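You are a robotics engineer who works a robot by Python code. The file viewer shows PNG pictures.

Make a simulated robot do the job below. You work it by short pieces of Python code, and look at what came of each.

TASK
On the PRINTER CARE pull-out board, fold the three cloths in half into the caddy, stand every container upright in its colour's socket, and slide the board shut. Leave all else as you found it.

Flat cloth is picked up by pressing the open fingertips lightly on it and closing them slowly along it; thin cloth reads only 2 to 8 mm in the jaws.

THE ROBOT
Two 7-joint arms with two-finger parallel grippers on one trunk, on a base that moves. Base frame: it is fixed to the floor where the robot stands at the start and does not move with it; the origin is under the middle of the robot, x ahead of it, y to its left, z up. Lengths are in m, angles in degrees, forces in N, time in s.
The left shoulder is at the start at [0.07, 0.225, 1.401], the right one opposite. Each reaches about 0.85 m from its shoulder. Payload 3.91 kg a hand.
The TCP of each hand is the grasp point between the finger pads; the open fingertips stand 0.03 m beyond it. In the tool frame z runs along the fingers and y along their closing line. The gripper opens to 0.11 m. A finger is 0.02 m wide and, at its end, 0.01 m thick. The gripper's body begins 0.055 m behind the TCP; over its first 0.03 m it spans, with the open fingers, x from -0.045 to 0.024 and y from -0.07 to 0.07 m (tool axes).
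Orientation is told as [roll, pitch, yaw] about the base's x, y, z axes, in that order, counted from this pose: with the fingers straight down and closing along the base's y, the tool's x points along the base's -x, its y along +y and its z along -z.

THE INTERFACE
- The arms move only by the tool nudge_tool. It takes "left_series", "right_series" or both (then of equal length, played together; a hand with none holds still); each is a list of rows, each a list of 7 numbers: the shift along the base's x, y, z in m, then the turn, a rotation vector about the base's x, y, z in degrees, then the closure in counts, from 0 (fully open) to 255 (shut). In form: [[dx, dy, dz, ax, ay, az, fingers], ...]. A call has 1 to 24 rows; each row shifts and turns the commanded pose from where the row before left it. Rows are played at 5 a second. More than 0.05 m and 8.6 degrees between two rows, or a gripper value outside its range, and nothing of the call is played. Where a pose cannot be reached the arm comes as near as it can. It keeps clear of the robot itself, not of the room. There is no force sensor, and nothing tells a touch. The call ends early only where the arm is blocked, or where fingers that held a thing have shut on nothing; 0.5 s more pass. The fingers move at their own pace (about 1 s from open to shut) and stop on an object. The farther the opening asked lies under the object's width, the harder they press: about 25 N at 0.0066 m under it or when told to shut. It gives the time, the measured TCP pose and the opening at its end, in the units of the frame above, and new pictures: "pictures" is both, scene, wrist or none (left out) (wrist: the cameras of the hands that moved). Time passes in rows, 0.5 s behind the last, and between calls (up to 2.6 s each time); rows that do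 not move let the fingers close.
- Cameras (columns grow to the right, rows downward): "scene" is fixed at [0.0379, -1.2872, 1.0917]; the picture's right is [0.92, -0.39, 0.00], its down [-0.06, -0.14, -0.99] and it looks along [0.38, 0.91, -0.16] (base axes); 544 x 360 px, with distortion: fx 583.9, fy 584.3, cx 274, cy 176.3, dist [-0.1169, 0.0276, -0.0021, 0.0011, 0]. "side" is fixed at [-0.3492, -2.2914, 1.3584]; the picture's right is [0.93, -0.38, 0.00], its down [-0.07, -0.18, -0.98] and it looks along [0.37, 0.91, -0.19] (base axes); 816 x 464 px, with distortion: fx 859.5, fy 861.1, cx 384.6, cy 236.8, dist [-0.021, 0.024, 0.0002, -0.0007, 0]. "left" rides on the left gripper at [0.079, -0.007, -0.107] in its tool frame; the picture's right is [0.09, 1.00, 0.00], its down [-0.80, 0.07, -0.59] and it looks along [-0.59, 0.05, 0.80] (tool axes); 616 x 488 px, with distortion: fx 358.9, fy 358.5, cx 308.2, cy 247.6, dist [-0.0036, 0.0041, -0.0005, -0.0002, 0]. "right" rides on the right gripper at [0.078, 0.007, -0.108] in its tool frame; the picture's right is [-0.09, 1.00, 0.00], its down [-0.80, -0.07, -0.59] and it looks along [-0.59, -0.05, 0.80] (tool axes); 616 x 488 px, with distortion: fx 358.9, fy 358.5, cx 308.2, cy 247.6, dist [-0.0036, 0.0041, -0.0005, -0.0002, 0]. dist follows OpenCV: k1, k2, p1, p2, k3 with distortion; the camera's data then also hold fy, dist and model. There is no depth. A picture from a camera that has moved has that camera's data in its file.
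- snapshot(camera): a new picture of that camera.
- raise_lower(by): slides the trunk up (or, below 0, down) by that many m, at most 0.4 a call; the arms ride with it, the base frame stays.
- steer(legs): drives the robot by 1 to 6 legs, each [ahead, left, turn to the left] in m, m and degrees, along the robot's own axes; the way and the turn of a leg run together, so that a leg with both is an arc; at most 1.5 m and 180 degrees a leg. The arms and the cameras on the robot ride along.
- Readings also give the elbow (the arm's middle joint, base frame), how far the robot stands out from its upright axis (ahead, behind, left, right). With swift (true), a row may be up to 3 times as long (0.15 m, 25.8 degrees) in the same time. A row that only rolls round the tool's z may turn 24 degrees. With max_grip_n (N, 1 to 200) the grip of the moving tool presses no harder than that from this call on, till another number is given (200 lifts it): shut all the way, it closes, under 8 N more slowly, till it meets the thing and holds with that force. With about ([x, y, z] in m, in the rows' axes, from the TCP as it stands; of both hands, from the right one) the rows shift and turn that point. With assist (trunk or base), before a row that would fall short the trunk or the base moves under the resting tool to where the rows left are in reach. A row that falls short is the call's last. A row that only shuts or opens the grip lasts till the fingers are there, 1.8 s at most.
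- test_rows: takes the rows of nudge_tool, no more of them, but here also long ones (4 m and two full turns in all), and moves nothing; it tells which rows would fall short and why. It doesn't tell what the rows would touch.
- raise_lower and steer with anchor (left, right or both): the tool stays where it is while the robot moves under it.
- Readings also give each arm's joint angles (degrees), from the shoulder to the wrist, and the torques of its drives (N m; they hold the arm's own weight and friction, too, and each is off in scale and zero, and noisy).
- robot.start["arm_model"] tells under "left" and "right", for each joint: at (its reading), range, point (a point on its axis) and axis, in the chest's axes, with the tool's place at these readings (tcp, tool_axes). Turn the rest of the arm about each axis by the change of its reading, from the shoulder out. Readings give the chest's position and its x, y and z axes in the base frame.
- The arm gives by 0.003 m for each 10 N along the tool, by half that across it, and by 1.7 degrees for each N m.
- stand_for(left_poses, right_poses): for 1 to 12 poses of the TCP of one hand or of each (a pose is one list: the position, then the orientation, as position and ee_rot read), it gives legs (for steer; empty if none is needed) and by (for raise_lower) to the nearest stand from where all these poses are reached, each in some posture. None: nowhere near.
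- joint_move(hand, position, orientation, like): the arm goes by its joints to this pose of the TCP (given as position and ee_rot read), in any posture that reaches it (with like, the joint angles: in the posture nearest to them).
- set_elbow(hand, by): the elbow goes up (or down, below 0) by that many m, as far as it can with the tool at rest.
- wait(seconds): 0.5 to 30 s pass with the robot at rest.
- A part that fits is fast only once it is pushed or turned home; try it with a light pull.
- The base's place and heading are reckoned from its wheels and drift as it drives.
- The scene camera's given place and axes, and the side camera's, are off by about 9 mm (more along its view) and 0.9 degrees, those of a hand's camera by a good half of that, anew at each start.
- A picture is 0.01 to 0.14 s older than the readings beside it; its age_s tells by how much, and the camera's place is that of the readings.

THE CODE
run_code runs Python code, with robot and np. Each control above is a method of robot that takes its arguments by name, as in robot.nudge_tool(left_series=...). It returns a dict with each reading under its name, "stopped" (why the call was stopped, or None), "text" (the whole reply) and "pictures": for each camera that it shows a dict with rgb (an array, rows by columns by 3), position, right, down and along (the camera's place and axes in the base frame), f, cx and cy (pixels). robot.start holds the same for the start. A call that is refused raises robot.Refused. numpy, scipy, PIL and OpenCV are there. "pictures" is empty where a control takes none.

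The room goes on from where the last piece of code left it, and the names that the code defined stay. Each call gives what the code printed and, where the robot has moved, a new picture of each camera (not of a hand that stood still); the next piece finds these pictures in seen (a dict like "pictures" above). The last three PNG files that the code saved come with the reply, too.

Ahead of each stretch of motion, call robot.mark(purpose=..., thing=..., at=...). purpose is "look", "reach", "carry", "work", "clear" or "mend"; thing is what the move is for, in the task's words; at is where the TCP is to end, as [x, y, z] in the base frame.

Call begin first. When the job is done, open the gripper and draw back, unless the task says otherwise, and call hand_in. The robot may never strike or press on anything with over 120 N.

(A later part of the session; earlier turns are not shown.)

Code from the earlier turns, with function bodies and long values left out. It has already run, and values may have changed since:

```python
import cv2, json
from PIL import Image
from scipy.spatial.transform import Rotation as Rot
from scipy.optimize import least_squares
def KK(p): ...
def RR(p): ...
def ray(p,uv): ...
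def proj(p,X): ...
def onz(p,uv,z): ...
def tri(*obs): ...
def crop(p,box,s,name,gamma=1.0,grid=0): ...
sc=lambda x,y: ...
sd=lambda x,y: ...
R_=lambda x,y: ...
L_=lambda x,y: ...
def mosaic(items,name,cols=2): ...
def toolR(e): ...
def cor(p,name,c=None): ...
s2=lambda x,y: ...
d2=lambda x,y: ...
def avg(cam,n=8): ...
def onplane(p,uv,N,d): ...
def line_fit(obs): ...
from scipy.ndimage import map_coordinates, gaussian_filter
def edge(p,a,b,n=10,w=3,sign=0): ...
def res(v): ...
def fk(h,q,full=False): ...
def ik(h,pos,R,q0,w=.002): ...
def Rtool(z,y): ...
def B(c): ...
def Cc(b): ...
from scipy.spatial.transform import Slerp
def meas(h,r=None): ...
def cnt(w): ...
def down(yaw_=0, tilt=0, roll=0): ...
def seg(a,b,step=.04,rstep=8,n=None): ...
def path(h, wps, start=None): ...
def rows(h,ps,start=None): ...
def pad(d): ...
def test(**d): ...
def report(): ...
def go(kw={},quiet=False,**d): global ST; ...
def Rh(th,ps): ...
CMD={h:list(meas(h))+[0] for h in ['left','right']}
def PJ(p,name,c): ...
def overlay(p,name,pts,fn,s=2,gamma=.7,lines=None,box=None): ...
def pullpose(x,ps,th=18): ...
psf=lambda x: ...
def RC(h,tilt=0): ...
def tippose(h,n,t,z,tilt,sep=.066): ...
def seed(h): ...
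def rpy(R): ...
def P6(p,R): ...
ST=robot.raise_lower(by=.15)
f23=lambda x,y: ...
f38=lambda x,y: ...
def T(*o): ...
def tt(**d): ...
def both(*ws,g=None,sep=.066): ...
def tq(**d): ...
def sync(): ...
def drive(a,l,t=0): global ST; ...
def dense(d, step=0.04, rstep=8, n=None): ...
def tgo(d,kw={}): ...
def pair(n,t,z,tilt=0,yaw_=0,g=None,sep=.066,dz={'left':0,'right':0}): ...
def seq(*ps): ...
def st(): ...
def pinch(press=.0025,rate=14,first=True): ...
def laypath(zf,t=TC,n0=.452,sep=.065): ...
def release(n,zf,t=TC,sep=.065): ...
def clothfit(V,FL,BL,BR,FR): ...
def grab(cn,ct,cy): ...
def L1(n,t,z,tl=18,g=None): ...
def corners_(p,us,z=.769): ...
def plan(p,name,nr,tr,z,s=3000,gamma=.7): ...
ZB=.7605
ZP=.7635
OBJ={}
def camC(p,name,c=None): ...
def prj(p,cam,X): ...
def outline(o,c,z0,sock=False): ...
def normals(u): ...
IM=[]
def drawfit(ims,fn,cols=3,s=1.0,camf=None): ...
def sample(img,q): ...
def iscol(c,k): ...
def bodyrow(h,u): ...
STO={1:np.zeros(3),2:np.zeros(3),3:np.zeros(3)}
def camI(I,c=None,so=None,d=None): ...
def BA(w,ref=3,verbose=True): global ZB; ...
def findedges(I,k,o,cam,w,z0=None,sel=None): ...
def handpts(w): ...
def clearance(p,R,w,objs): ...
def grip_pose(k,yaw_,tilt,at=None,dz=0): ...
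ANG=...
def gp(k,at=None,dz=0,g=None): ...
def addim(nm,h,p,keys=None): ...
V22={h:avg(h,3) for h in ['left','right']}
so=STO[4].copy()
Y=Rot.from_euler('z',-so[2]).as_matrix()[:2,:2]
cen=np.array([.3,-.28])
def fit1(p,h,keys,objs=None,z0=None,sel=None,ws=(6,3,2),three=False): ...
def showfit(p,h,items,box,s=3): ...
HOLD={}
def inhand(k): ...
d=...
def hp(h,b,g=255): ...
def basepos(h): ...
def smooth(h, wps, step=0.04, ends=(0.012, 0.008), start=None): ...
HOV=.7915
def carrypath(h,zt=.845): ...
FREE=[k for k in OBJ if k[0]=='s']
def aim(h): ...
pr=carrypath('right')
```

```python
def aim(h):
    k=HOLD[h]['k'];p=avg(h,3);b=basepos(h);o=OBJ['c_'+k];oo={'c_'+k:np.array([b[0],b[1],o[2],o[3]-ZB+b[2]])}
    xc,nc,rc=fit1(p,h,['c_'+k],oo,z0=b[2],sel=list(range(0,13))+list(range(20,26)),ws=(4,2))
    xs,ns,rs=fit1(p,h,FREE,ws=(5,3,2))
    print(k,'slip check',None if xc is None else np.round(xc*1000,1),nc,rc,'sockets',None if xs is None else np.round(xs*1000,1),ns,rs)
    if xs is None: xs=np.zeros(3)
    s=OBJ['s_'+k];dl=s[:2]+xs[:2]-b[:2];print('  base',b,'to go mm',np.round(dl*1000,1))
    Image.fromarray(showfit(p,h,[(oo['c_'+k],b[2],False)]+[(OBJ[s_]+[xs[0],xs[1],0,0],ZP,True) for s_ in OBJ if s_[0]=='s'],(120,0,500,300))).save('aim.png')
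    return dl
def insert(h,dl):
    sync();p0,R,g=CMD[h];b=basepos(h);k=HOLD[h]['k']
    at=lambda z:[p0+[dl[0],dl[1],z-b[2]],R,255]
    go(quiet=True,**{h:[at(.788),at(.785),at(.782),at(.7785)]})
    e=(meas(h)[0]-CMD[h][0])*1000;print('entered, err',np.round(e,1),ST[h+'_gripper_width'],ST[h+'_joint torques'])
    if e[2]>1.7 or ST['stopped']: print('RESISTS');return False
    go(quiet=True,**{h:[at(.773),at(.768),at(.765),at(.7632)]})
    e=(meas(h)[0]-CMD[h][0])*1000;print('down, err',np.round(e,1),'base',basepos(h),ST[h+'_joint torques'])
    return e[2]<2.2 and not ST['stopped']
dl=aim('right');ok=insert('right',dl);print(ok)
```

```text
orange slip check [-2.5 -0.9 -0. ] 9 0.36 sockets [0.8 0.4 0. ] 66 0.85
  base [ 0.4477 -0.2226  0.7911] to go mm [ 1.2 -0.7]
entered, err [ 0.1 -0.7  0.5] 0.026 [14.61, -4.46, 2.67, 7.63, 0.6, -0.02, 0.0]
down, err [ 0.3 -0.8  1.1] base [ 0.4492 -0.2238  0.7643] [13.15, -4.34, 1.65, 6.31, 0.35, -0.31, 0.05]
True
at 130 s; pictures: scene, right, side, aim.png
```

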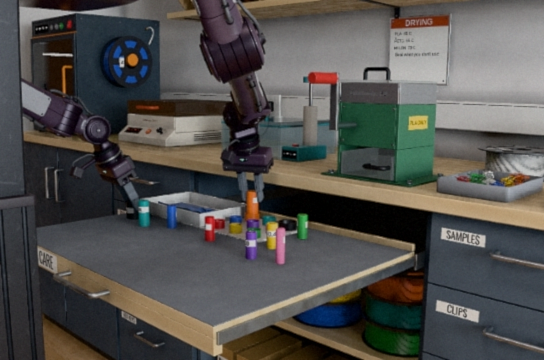

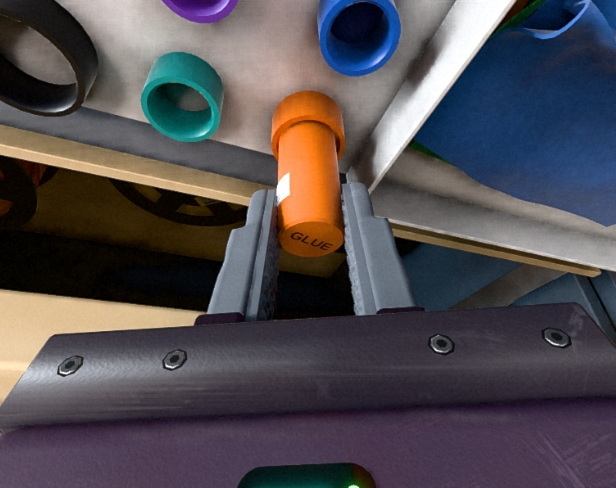

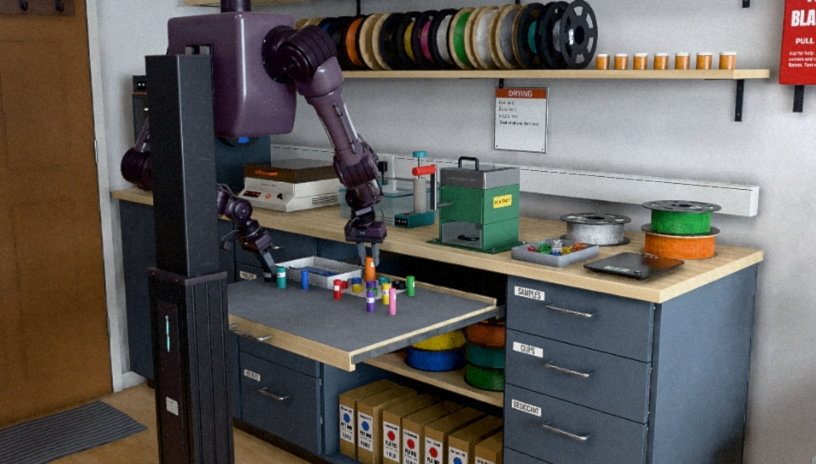

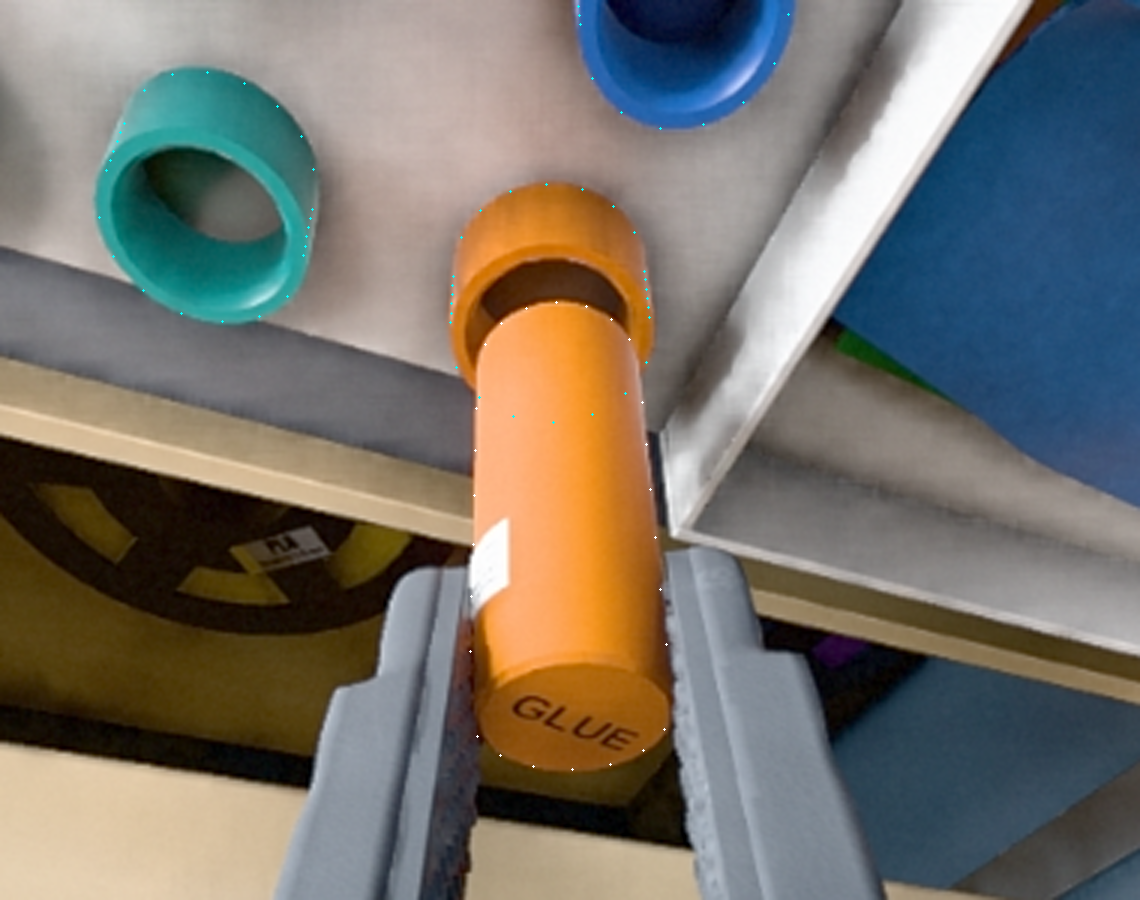

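```python
CUR={k:v.copy() for k,v in OBJ.items()}
def placed(h):
    k=HOLD[h]['k'];s=OBJ['s_'+k];CUR['c_'+k]=np.array([s[0],s[1],OBJ['c_'+k][2],OBJ['c_'+k][3]+.0035])
    if 's_'+k in FREE: FREE.remove('s_'+k)
def letgo(h,extra=.008):
    g=cnt(ST[h+'_gripper_width']+extra);p,R,_=CMD[h];p=meas(h)[0]*[0,0,1]+p*[1,1,0]
    return [[p,R,g]]*3
def tonext(h,k,ztip=.856):
    a=letgo(h);p,R,g=a[-1];tipz=(p+.03*R[:,2])[2]-.005;up=max(ztip-tipz,.04);G_=gp(k);tz=(G_[0]+.03*G_[1][:,2])[2]-.005
    u=(G_[0]-p)*[1,1,0];u/=np.linalg.norm(u);up2=max(ztip-tz,.04)
    return a+smooth(h,[[p+[0,0,up-.004],R,g],[p+[0,0,up+.008]+.03*u,R,g],[G_[0]+[0,0,up2+.008]-.025*u,G_[1],G_[2]],[G_[0]+[0,0,up2-.006],G_[1],G_[2]],G_],start=a[-1],step=.045)+[G_]
def check(d,skip=()):
    d=pad(d);worst={}
    for h,ps in d.items():
        m=(None,99)
        for i,(p,R,g) in enumerate(ps):
            w=.11*(1-g/255);held=g>250 and h in HOLD
            if held: w=2*OBJ['c_'+HOLD[h]['k']][2]
            ob={k:o for k,o in CUR.items() if k not in skip}
            c=clearance(p,R,w,ob)
            if c[1]<m[1]: m=(c[0],c[1],i)
        worst[h]=m
    both_={h:d.get(h,[CMD[h]]*len(next(iter(d.values())))) for h in CMD}
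    hh=min(np.linalg.norm((a[0]+handpts(.04)[::7]@a[1].T)[:,None]-(b[0]+handpts(.04)[::7]@b[1].T)[None],axis=2).min() for a,b in zip(both_['left'],both_['right']))
    print('clear',worst,'hands',round(hh,3),'rows',len(both_['left']))
    return all(m[1]>3 for m in worst.values()) and hh>.03
def step_(hfree,knext,hcarry,delay=8,zt=.845):
    placed(hfree);kc=HOLD[hcarry]['k'];kold=HOLD[hfree]['k']
    sync();CMD[hcarry][2]=255
    a=tonext(hfree,knext);b=carrypath(hcarry,zt);b=[CMD[hcarry]]*delay+b
    d=pad({hfree:a,hcarry:b})
    robot.mark(purpose='carry',thing=kc+' container',at=list(B(gp(kc,OBJ['s_'+kc],.003)[0])))
    if not check(d,skip=('c_'+kc,'c_'+knext,'c_'+kold)): print('NOT RUN');return None
    if not tgo(d): return None
    return aim(hcarry)
def close(h,k):
    robot.mark(purpose='reach',thing=k+' container',at=list(B(CMD[h][0])))
    go(kw=dict(max_grip_n=12),quiet=True,**{h:[[CMD[h][0],CMD[h][1],255]]})
    Image.fromarray(inhand(k)).save('held.png')
dl=step_('right','pink','left')
```

```text
clear {'right': ('caddy', np.float64(15.1), 0), 'left': ('counter', np.float64(26.7), 21)} hands 0.123 rows 24
left [ 0.4387 -0.34    0.8435] err [ 0.1 -1.4 -0.5] rot [ 0.2 -0.  -0.3] w 0.034 [17.6, -6.3, -45.6, 58.6, 13.4, -53.0, 26.4]
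right [ 0.2511 -0.4974  0.8324] err [ 0.1 -0.4 -0.5] rot [ 0.2  0.2 -0.4] w 0.034 [-15.3, 44.2, -34.0, 104.8, -16.1, -47.4, 56.5]
t 136.3 chest [-0.0816 -0.2856  1.3986] stopped None
black slip check [ 1.4 -0.1  0. ] 6 0.87 sockets [ 0.9 -0.2  0. ] 47 0.71
  base [ 0.448  -0.3411  0.791 ] to go mm [0.7 1.1]
at 136 s; pictures: scene, right, left, side, aim.png
```

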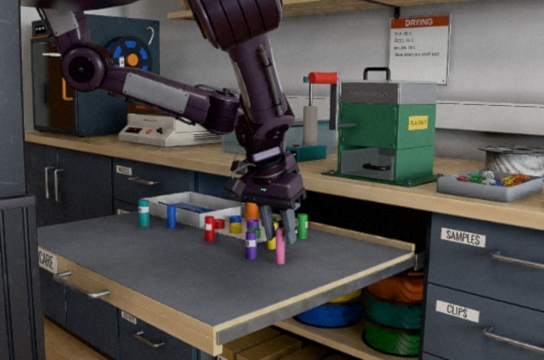

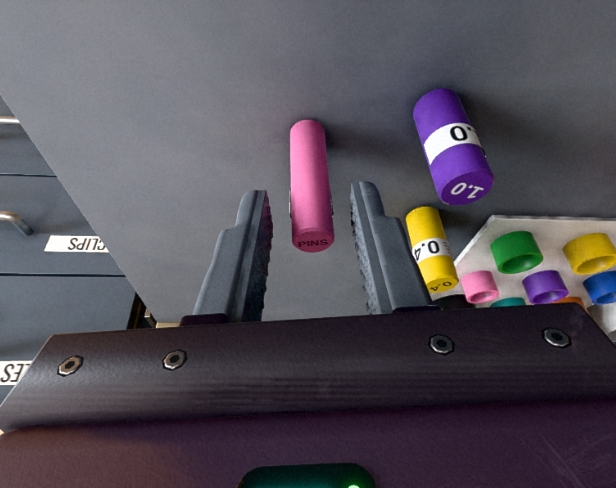

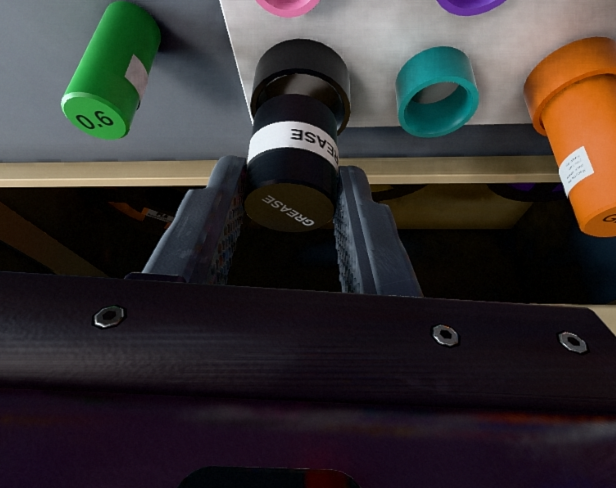

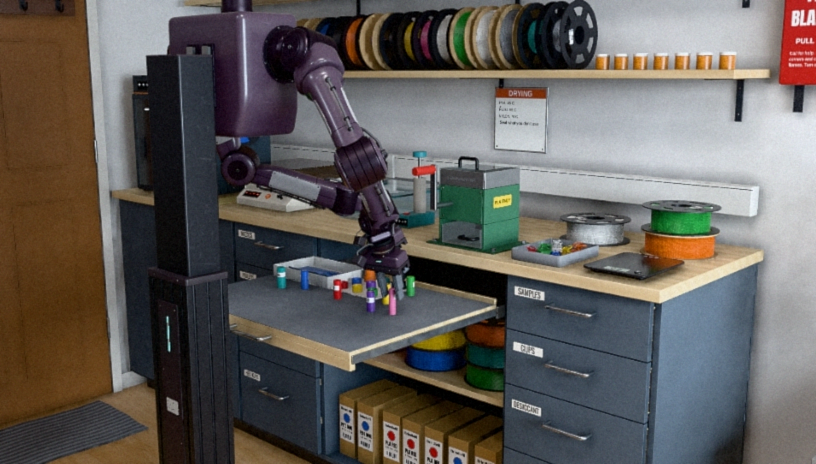

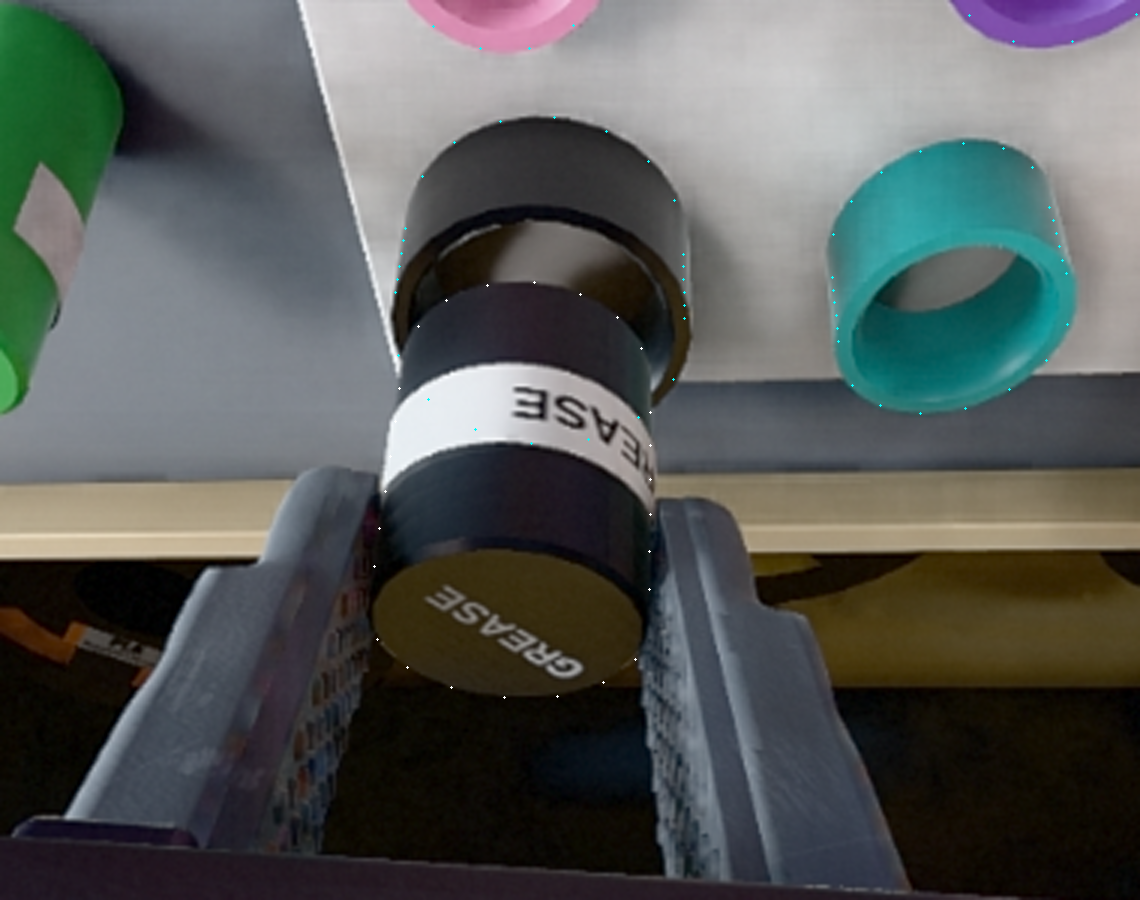

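```python
def insert(h,dl,other=None):
    sync();p0,R,g=CMD[h];b=basepos(h);k=HOLD[h]['k']
    at=lambda z:[p0+[dl[0],dl[1],z-b[2]],R,255]
    d={h:[at(.788),at(.785),at(.782),at(.7785)]}
    if other: ho=ANG[other][0];d[ho]=[[CMD[ho][0],CMD[ho][1],255]]*4
    go(quiet=True,kw=dict(max_grip_n=12),**d)
    e=(meas(h)[0]-CMD[h][0])*1000;print('entered, err',np.round(e,1),ST[h+'_gripper_width'],ST[h+'_joint torques'])
    if e[2]>1.7 or ST['stopped']: print('RESISTS');return False
    go(quiet=True,**{h:[at(.773),at(.768),at(.765),at(.7632)]})
    e=(meas(h)[0]-CMD[h][0])*1000;print('down, err',np.round(e,1),'base',basepos(h),ST[h+'_joint torques'])
    if other: Image.fromarray(inhand(other)).save('held.png')
    return e[2]<2.2 and not ST['stopped']
ok=insert('left',dl,'pink');print(ok)
```

```text
entered, err [ 0.1  0.3 -0.1] 0.034 [11.92, -7.04, 0.78, 7.43, 0.48, 0.45, 0.06]
down, err [ 0.  -0.3  1.6] base [ 0.4487 -0.3404  0.7648] [11.93, -7.53, 0.62, 6.52, 0.39, 0.52, 0.02]
pink shift on grasp [ 0.8 -0.3 -0. ] 26 0.19 base in tool [ 0.0182 -0.0002  0.0699] w 0.0164
True
at 139 s; pictures: scene, right, left, side, held.png
```

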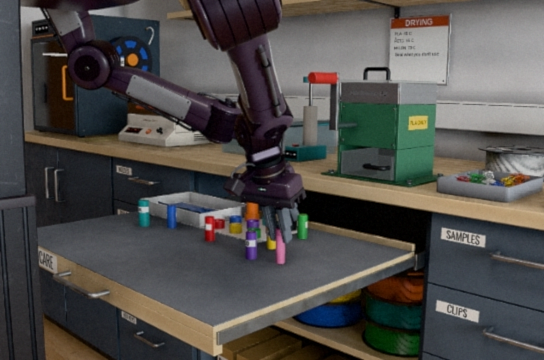

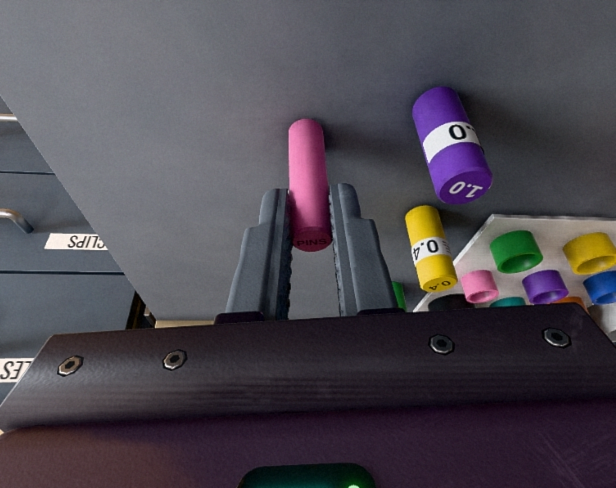

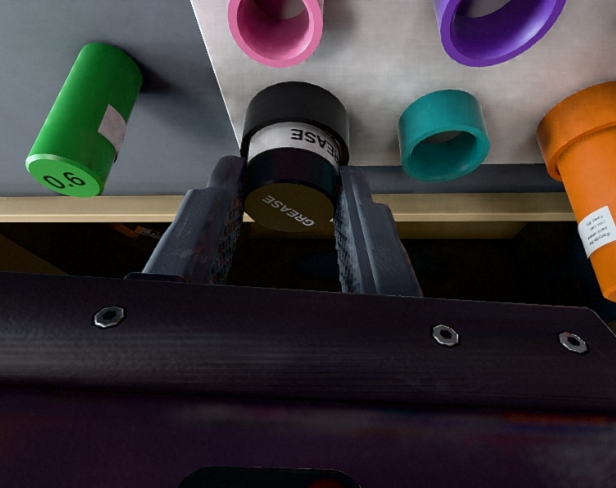

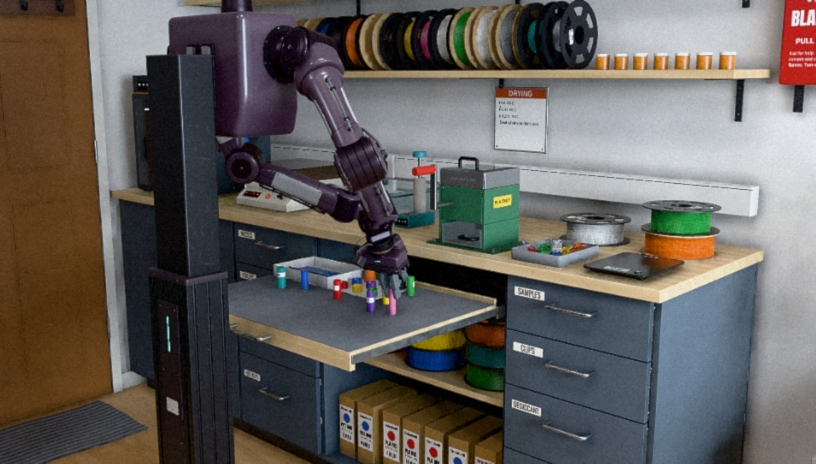

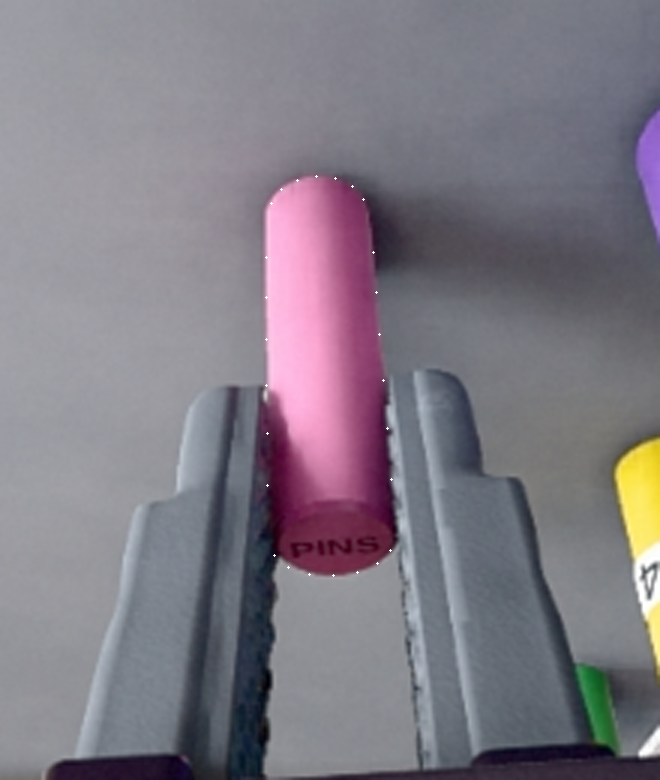

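```python
dl=step_('left','teal','right',delay=10,zt=.835)
```

```text
clear {'left': ('s_black', np.float64(2.8), 0), 'right': ('c_purple', np.float64(26.7), 0)} hands 0.119 rows 21
NOT RUN
at 139 s; pictures: none, as the robot has not moved
```

```python
def step_(hfree,knext,hcarry,delay=8,zt=.845):
    placed(hfree);kc=HOLD[hcarry]['k'];kold=HOLD[hfree]['k']
    sync();CMD[hcarry][2]=255
    a=tonext(hfree,knext);b=carrypath(hcarry,zt);b=[CMD[hcarry]]*delay+b
    d=pad({hfree:a,hcarry:b})
    robot.mark(purpose='carry',thing=kc+' container',at=list(B(gp(kc,OBJ['s_'+kc],.003)[0])))
    if not check(d,skip=('c_'+kc,'c_'+knext,'c_'+kold,'s_'+kold)): print('NOT RUN');return None
    if not tgo(d): return None
    return aim(hcarry)
dl=step_('left','teal','right',delay=10,zt=.835)
```

```text
clear {'left': ('s_teal', np.float64(11.5), 0), 'right': ('c_purple', np.float64(26.7), 0)} hands 0.119 rows 21
left [ 0.2296 -0.0797  0.8254] err [-0.9  0.1 -1.5] rot [ 0.1 -0.   0.1] w 0.0391 [-29.5, 28.7, -21.8, 105.9, -0.9, -47.9, 31.6]
right [ 0.3877 -0.3408  0.8633] err [-0.8 -0.2 -0.1] rot [0.2 0.2 0.1] w 0.0164 [14.4, 18.4, -45.0, 83.9, -25.2, -62.1, 60.7]
t 145.1 chest [-0.0823 -0.2829  1.3986] stopped None
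pink slip check [-0.8 -0.2 -0. ] 12 0.33 sockets [ 0.7 -0.1  0. ] 136 0.48
  base [ 0.3941 -0.3398  0.7914] to go mm [ 1.7 -0. ]
at 145 s; pictures: scene, right, left, side, aim.png
```

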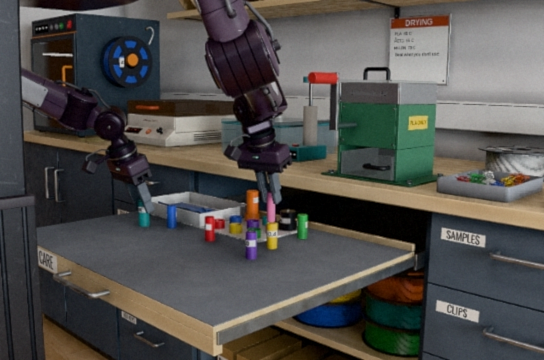

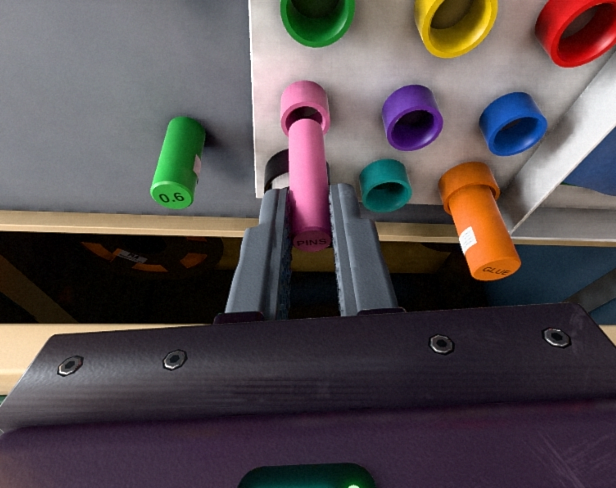

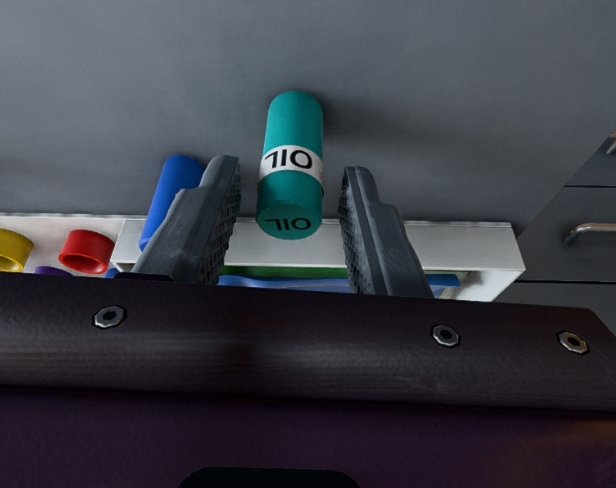

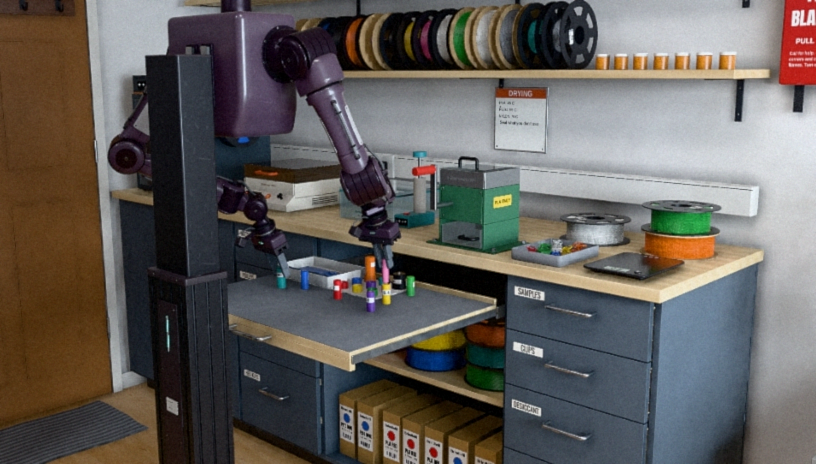

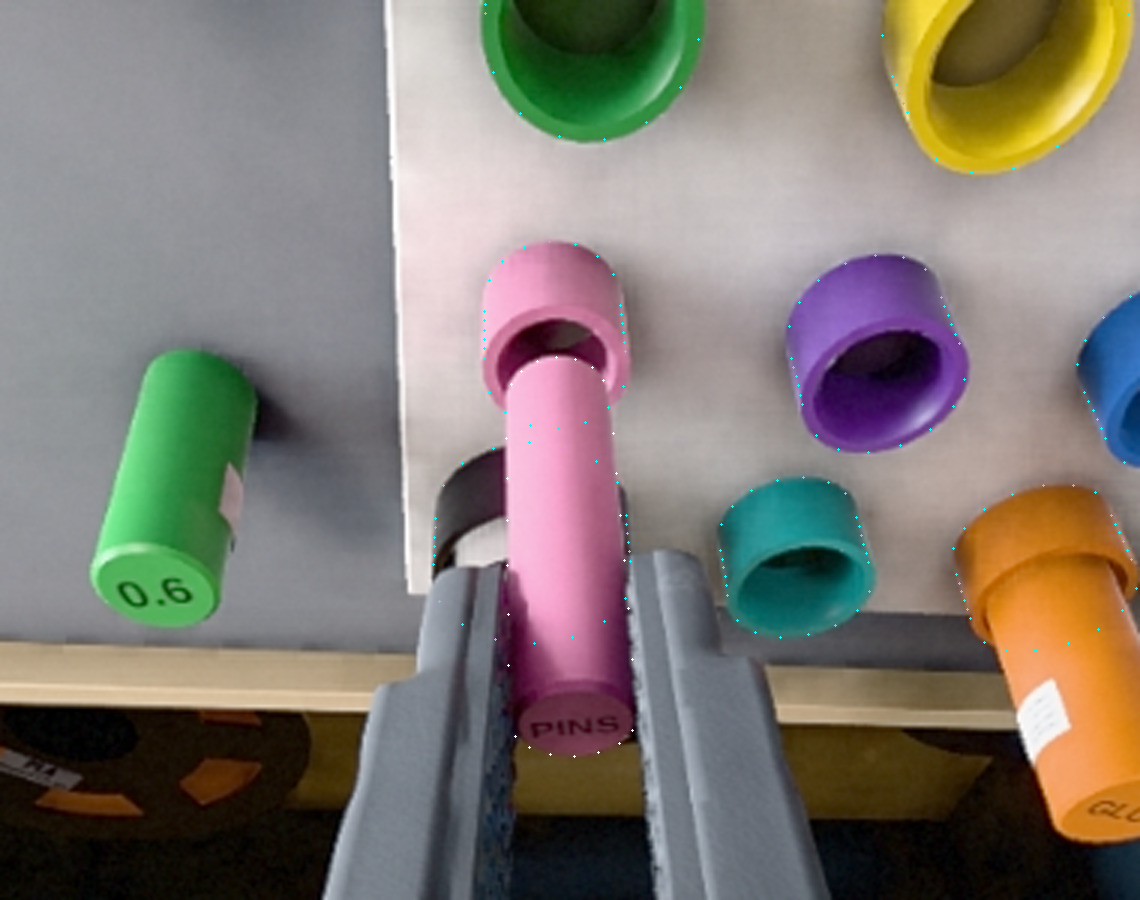

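```python
ok=insert('right',dl,'teal');print(ok)
if ok and abs(ST['left_gripper_width']-.023)<.003: dl=step_('right','purple','left',delay=8,zt=.845)
```

```text
entered, err [-0.1 -0.3 -0.4] 0.0164 [11.44, -0.65, 2.62, 7.36, 0.56, 0.0, 0.01]
down, err [-0.1 -0.3  1.2] base [ 0.3958 -0.3399  0.7644] [10.57, -1.52, 2.18, 5.86, 0.55, 0.18, 0.0]
teal shift on grasp [-0.  -0.1  0. ] 22 0.24 base in tool [ 0.0171 -0.0001  0.0639] w 0.0233
True
clear {'right': ('c_black', np.float64(21.2), 0), 'left': ('c_orange', np.float64(20.6), 21)} hands 0.126 rows 22
left [ 0.44   -0.28    0.8561] err [ 0.1  1.2 -1. ] rot [0.  0.1 0.2] w 0.0233 [16.4, 1.3, -41.2, 68.2, 3.1, -61.9, 33.8]
right [ 0.2329 -0.4384  0.8179] err [-0.  -0.5 -1. ] rot [-0.1 -0.1 -0.2] w 0.038 [-4.0, 43.4, -55.6, 103.1, -3.2, -52.2, 61.0]
t 153.8 chest [-0.0815 -0.285   1.3982] stopped None
teal slip check [ 0.1 -0.2 -0. ] 14 0.37 sockets [-0.3  0.9  0. ] 19 0.53
  base [ 0.448  -0.2805  0.7905] to go mm [-0.3 -0.3]
at 154 s; pictures: scene, right, left, side, held.png, aim.png
```

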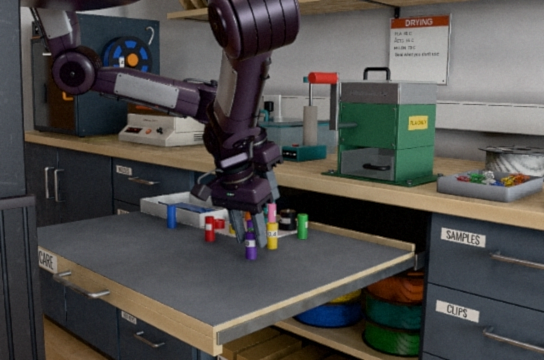

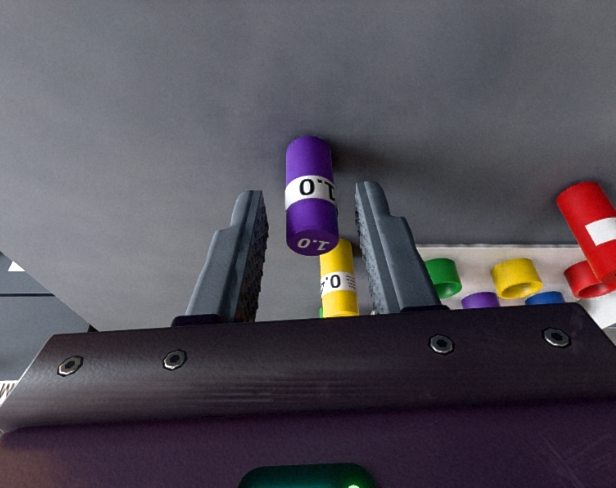

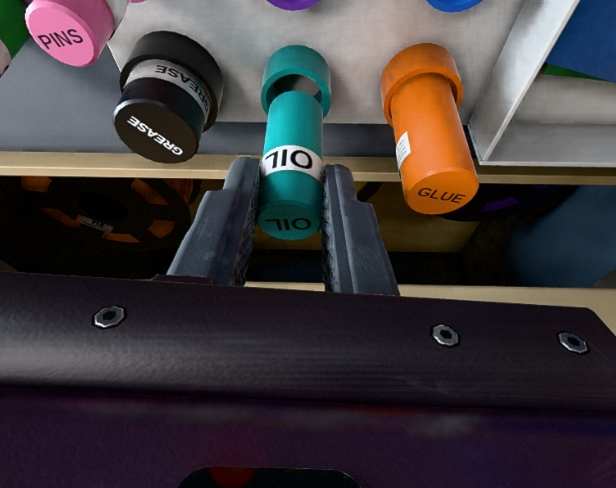

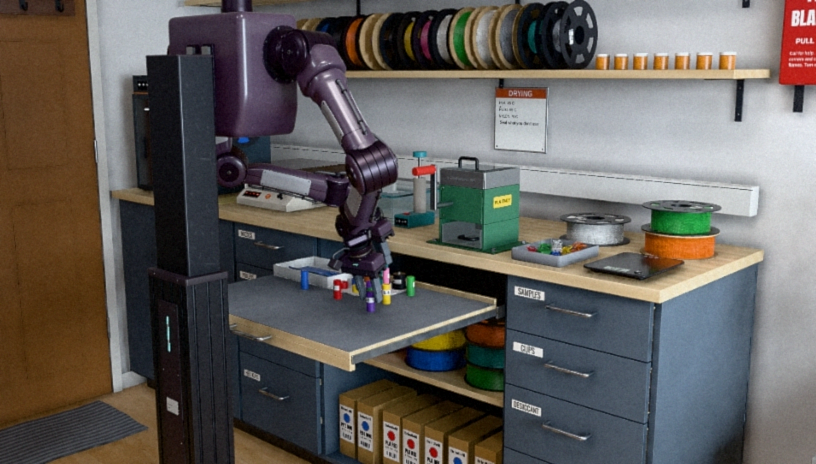

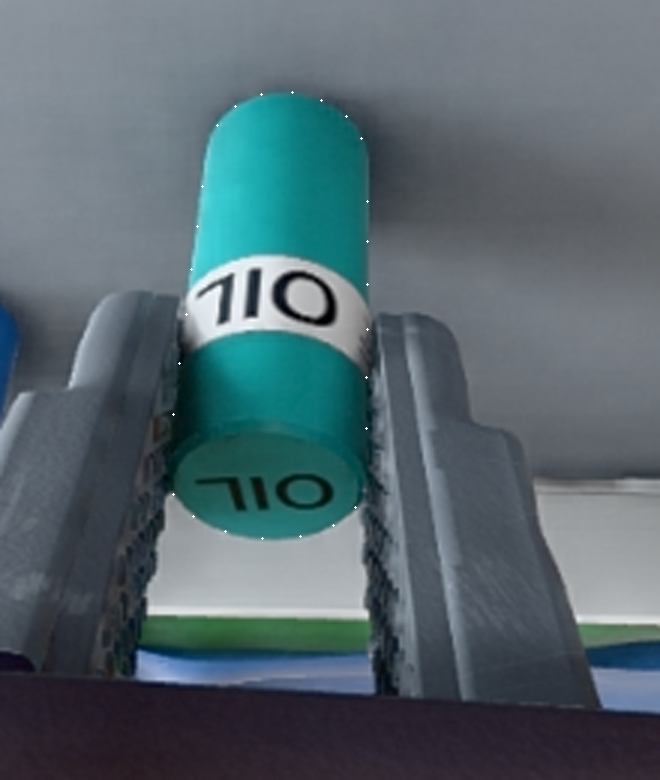

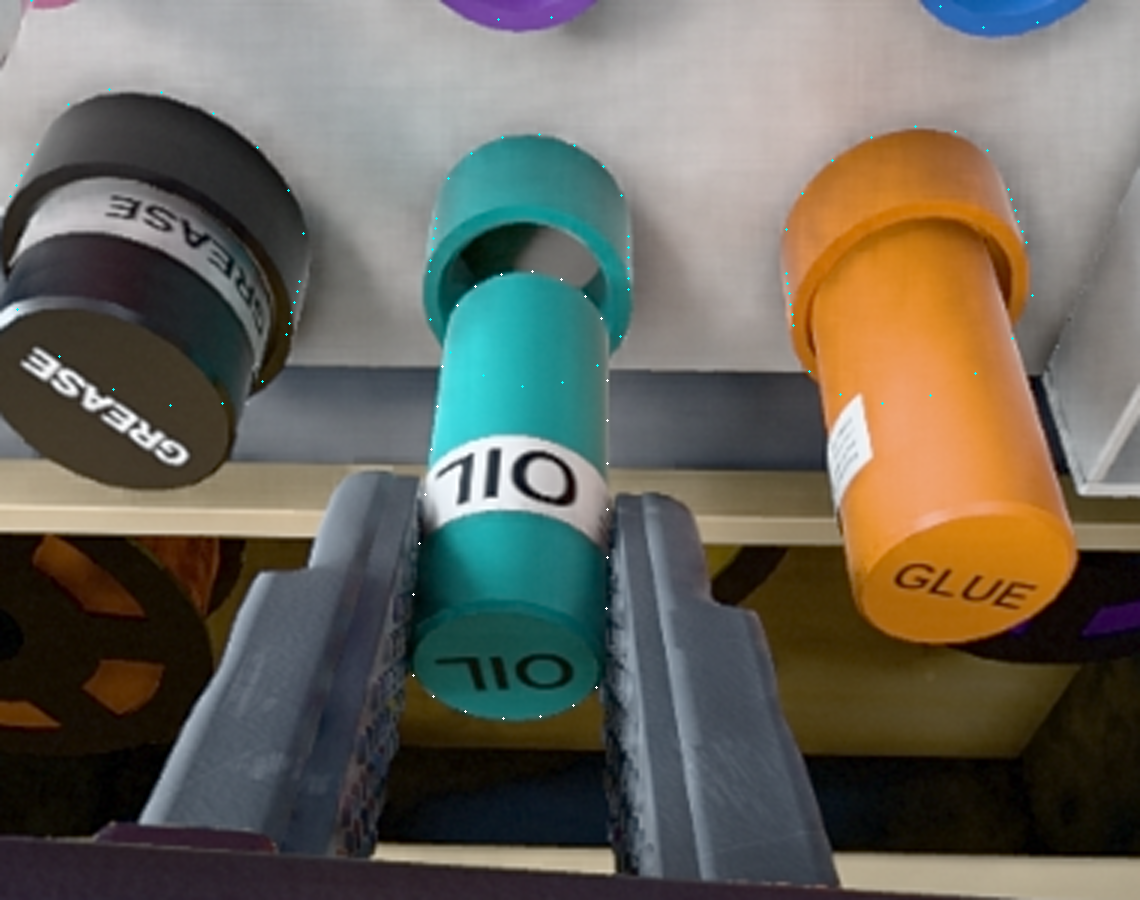

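```python
ok=insert('left',dl,'purple');print(ok)
if ok and abs(ST['right_gripper_width']-.0205)<.003: dl=step_('left','blue','right',delay=10,zt=.843)
```

```text
entered, err [ 0.3 -0.3  1.1] 0.0233 [10.62, -3.64, 1.41, 6.81, 0.38, -0.03, 0.03]
down, err [ 0.  -0.4  0.8] base [ 0.4479 -0.2813  0.764 ] [11.15, -4.31, 1.19, 6.55, 0.5, -0.37, -0.01]
purple shift on grasp [ 0.4 -0.3  0. ] 15 0.21 base in tool [ 0.0135 -0.0004  0.0558] w 0.0204
True
clear {'left': ('c_orange', np.float64(9.3), 0), 'right': ('c_pink', np.float64(23.3), 21)} hands 0.081 rows 22
left [ 0.2664 -0.1412  0.8189] err [-0.1 -1.3 -0.6] rot [ 0.   0.2 -0.4] w 0.0353 [-15.1, 25.1, -35.7, 98.8, 5.3, -56.6, 37.7]
right [ 0.3879 -0.2827  0.848 ] err [-0.8 -0.3 -0.6] rot [-0.1 -0.   0.3] w 0.0204 [19.3, 11.5, -53.8, 75.4, -17.4, -62.2, 62.4]
t 162.7 chest [-0.0817 -0.2828  1.3988] stopped None
purple slip check [ 0.3  0.2 -0. ] 8 0.14 sockets [ 0.5 -0.2  0. ] 83 0.47
  base [ 0.3942 -0.282   0.7909] to go mm [1.3 0.2]
at 163 s; pictures: scene, right, left, side, held.png, aim.png
```

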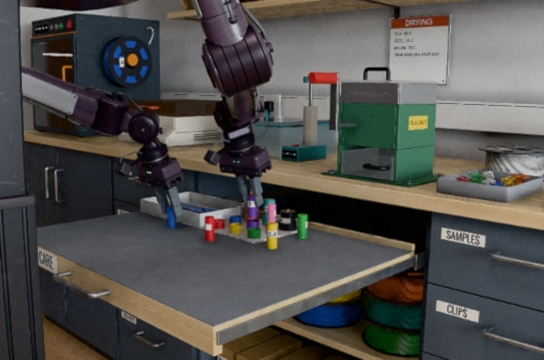

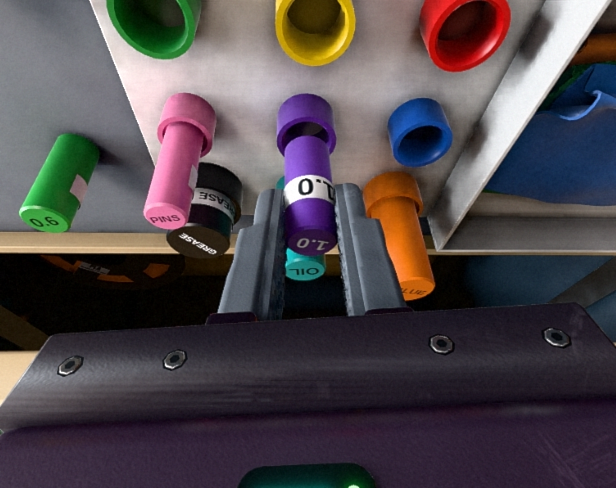

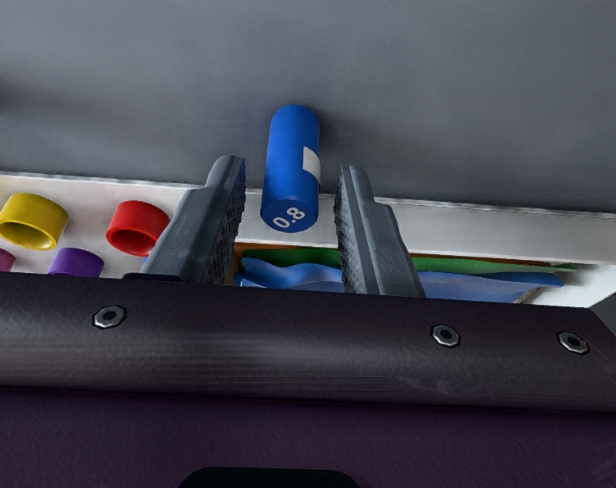

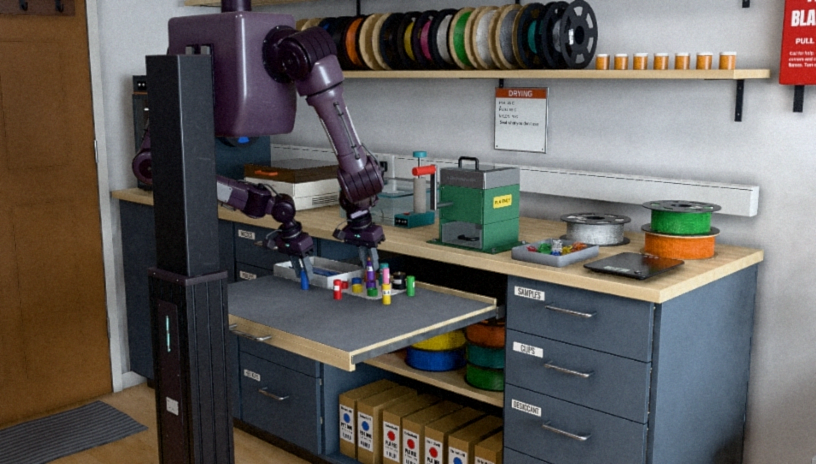

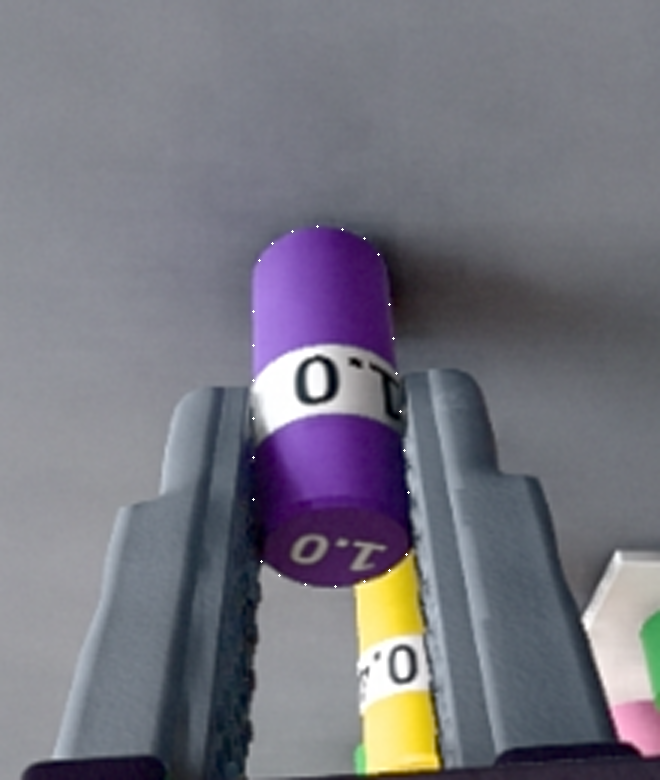

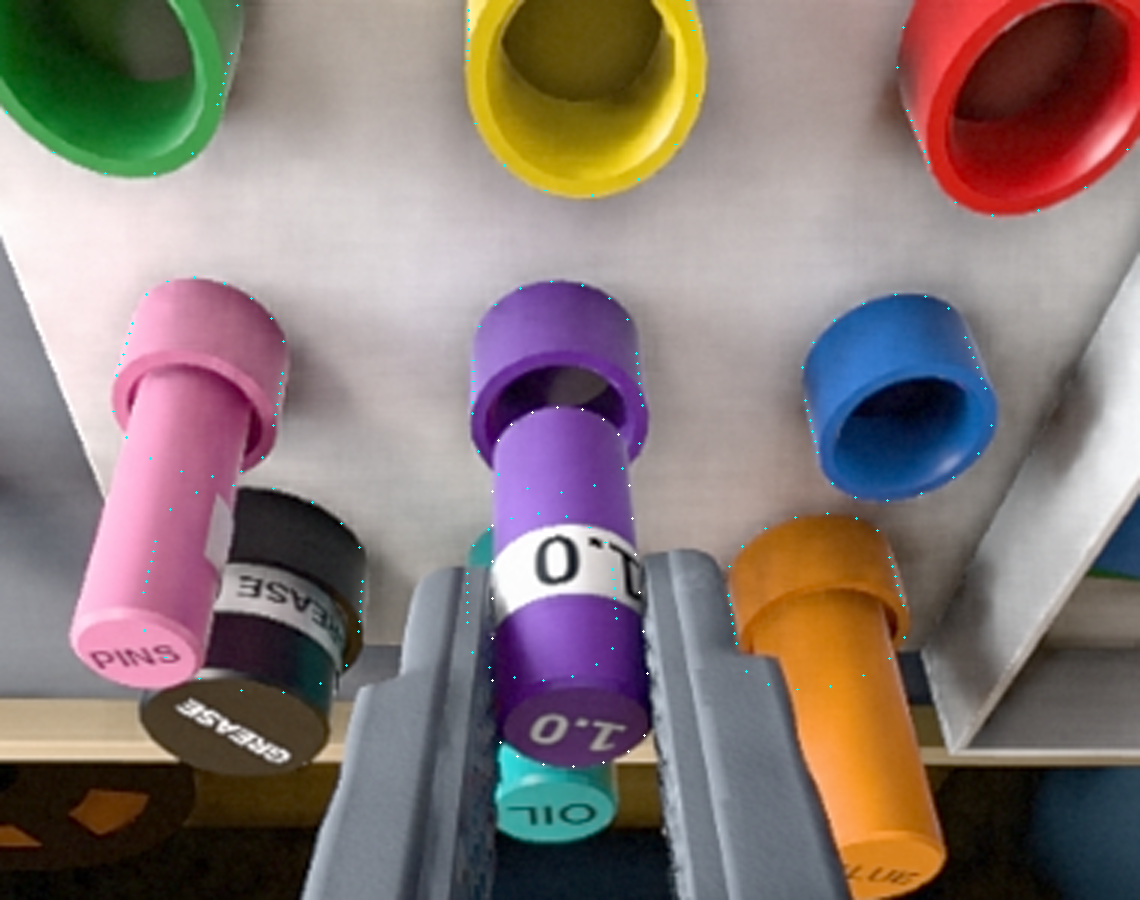

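```python
ok=insert('right',dl,'blue');print(ok)
if ok and abs(ST['left_gripper_width']-.0205)<.003: dl=step_('right','green','left',delay=7,zt=.825)
```

```text
entered, err [0.4 0.5 0. ] 0.0204 [11.73, -3.69, 2.6, 7.77, 0.51, 0.03, 0.03]
down, err [0.8 0.2 1.4] base [ 0.3963 -0.2817  0.7646] [11.36, -4.58, 1.8, 6.6, 0.43, 0.36, 0.01]
blue shift on grasp [-0.3 -1.1 -0. ] 20 0.41 base in tool [ 0.0143 -0.0002  0.0577] w 0.0204
True
clear {'right': ('c_pink', np.float64(15.9), 0), 'left': ('caddy', np.float64(22.6), 15)} hands 0.054 rows 16
left [ 0.3887 -0.2233  0.8507] err [-0.3  0.4  0.1] rot [0.  0.1 0. ] w 0.0204 [5.9, 9.3, -38.1, 82.3, 3.6, -65.6, 35.8]
right [ 0.4158 -0.4074  0.8191] err [ 0.4  0.7 -0.8] rot [-0.  -0.  -0.2] w 0.0374 [15.2, 21.2, -40.2, 73.8, -26.4, -49.7, 50.7]
t 170.0 chest [-0.0807 -0.284   1.3983] stopped None
blue slip check [-0.3  0.2 -0. ] 9 0.15 sockets [ 0.6 -0.3 -0. ] 27 0.65
  base [ 0.3946 -0.2234  0.7916] to go mm [ 1.  -0.7]
at 170 s; pictures: scene, right, left, side, held.png, aim.png
```

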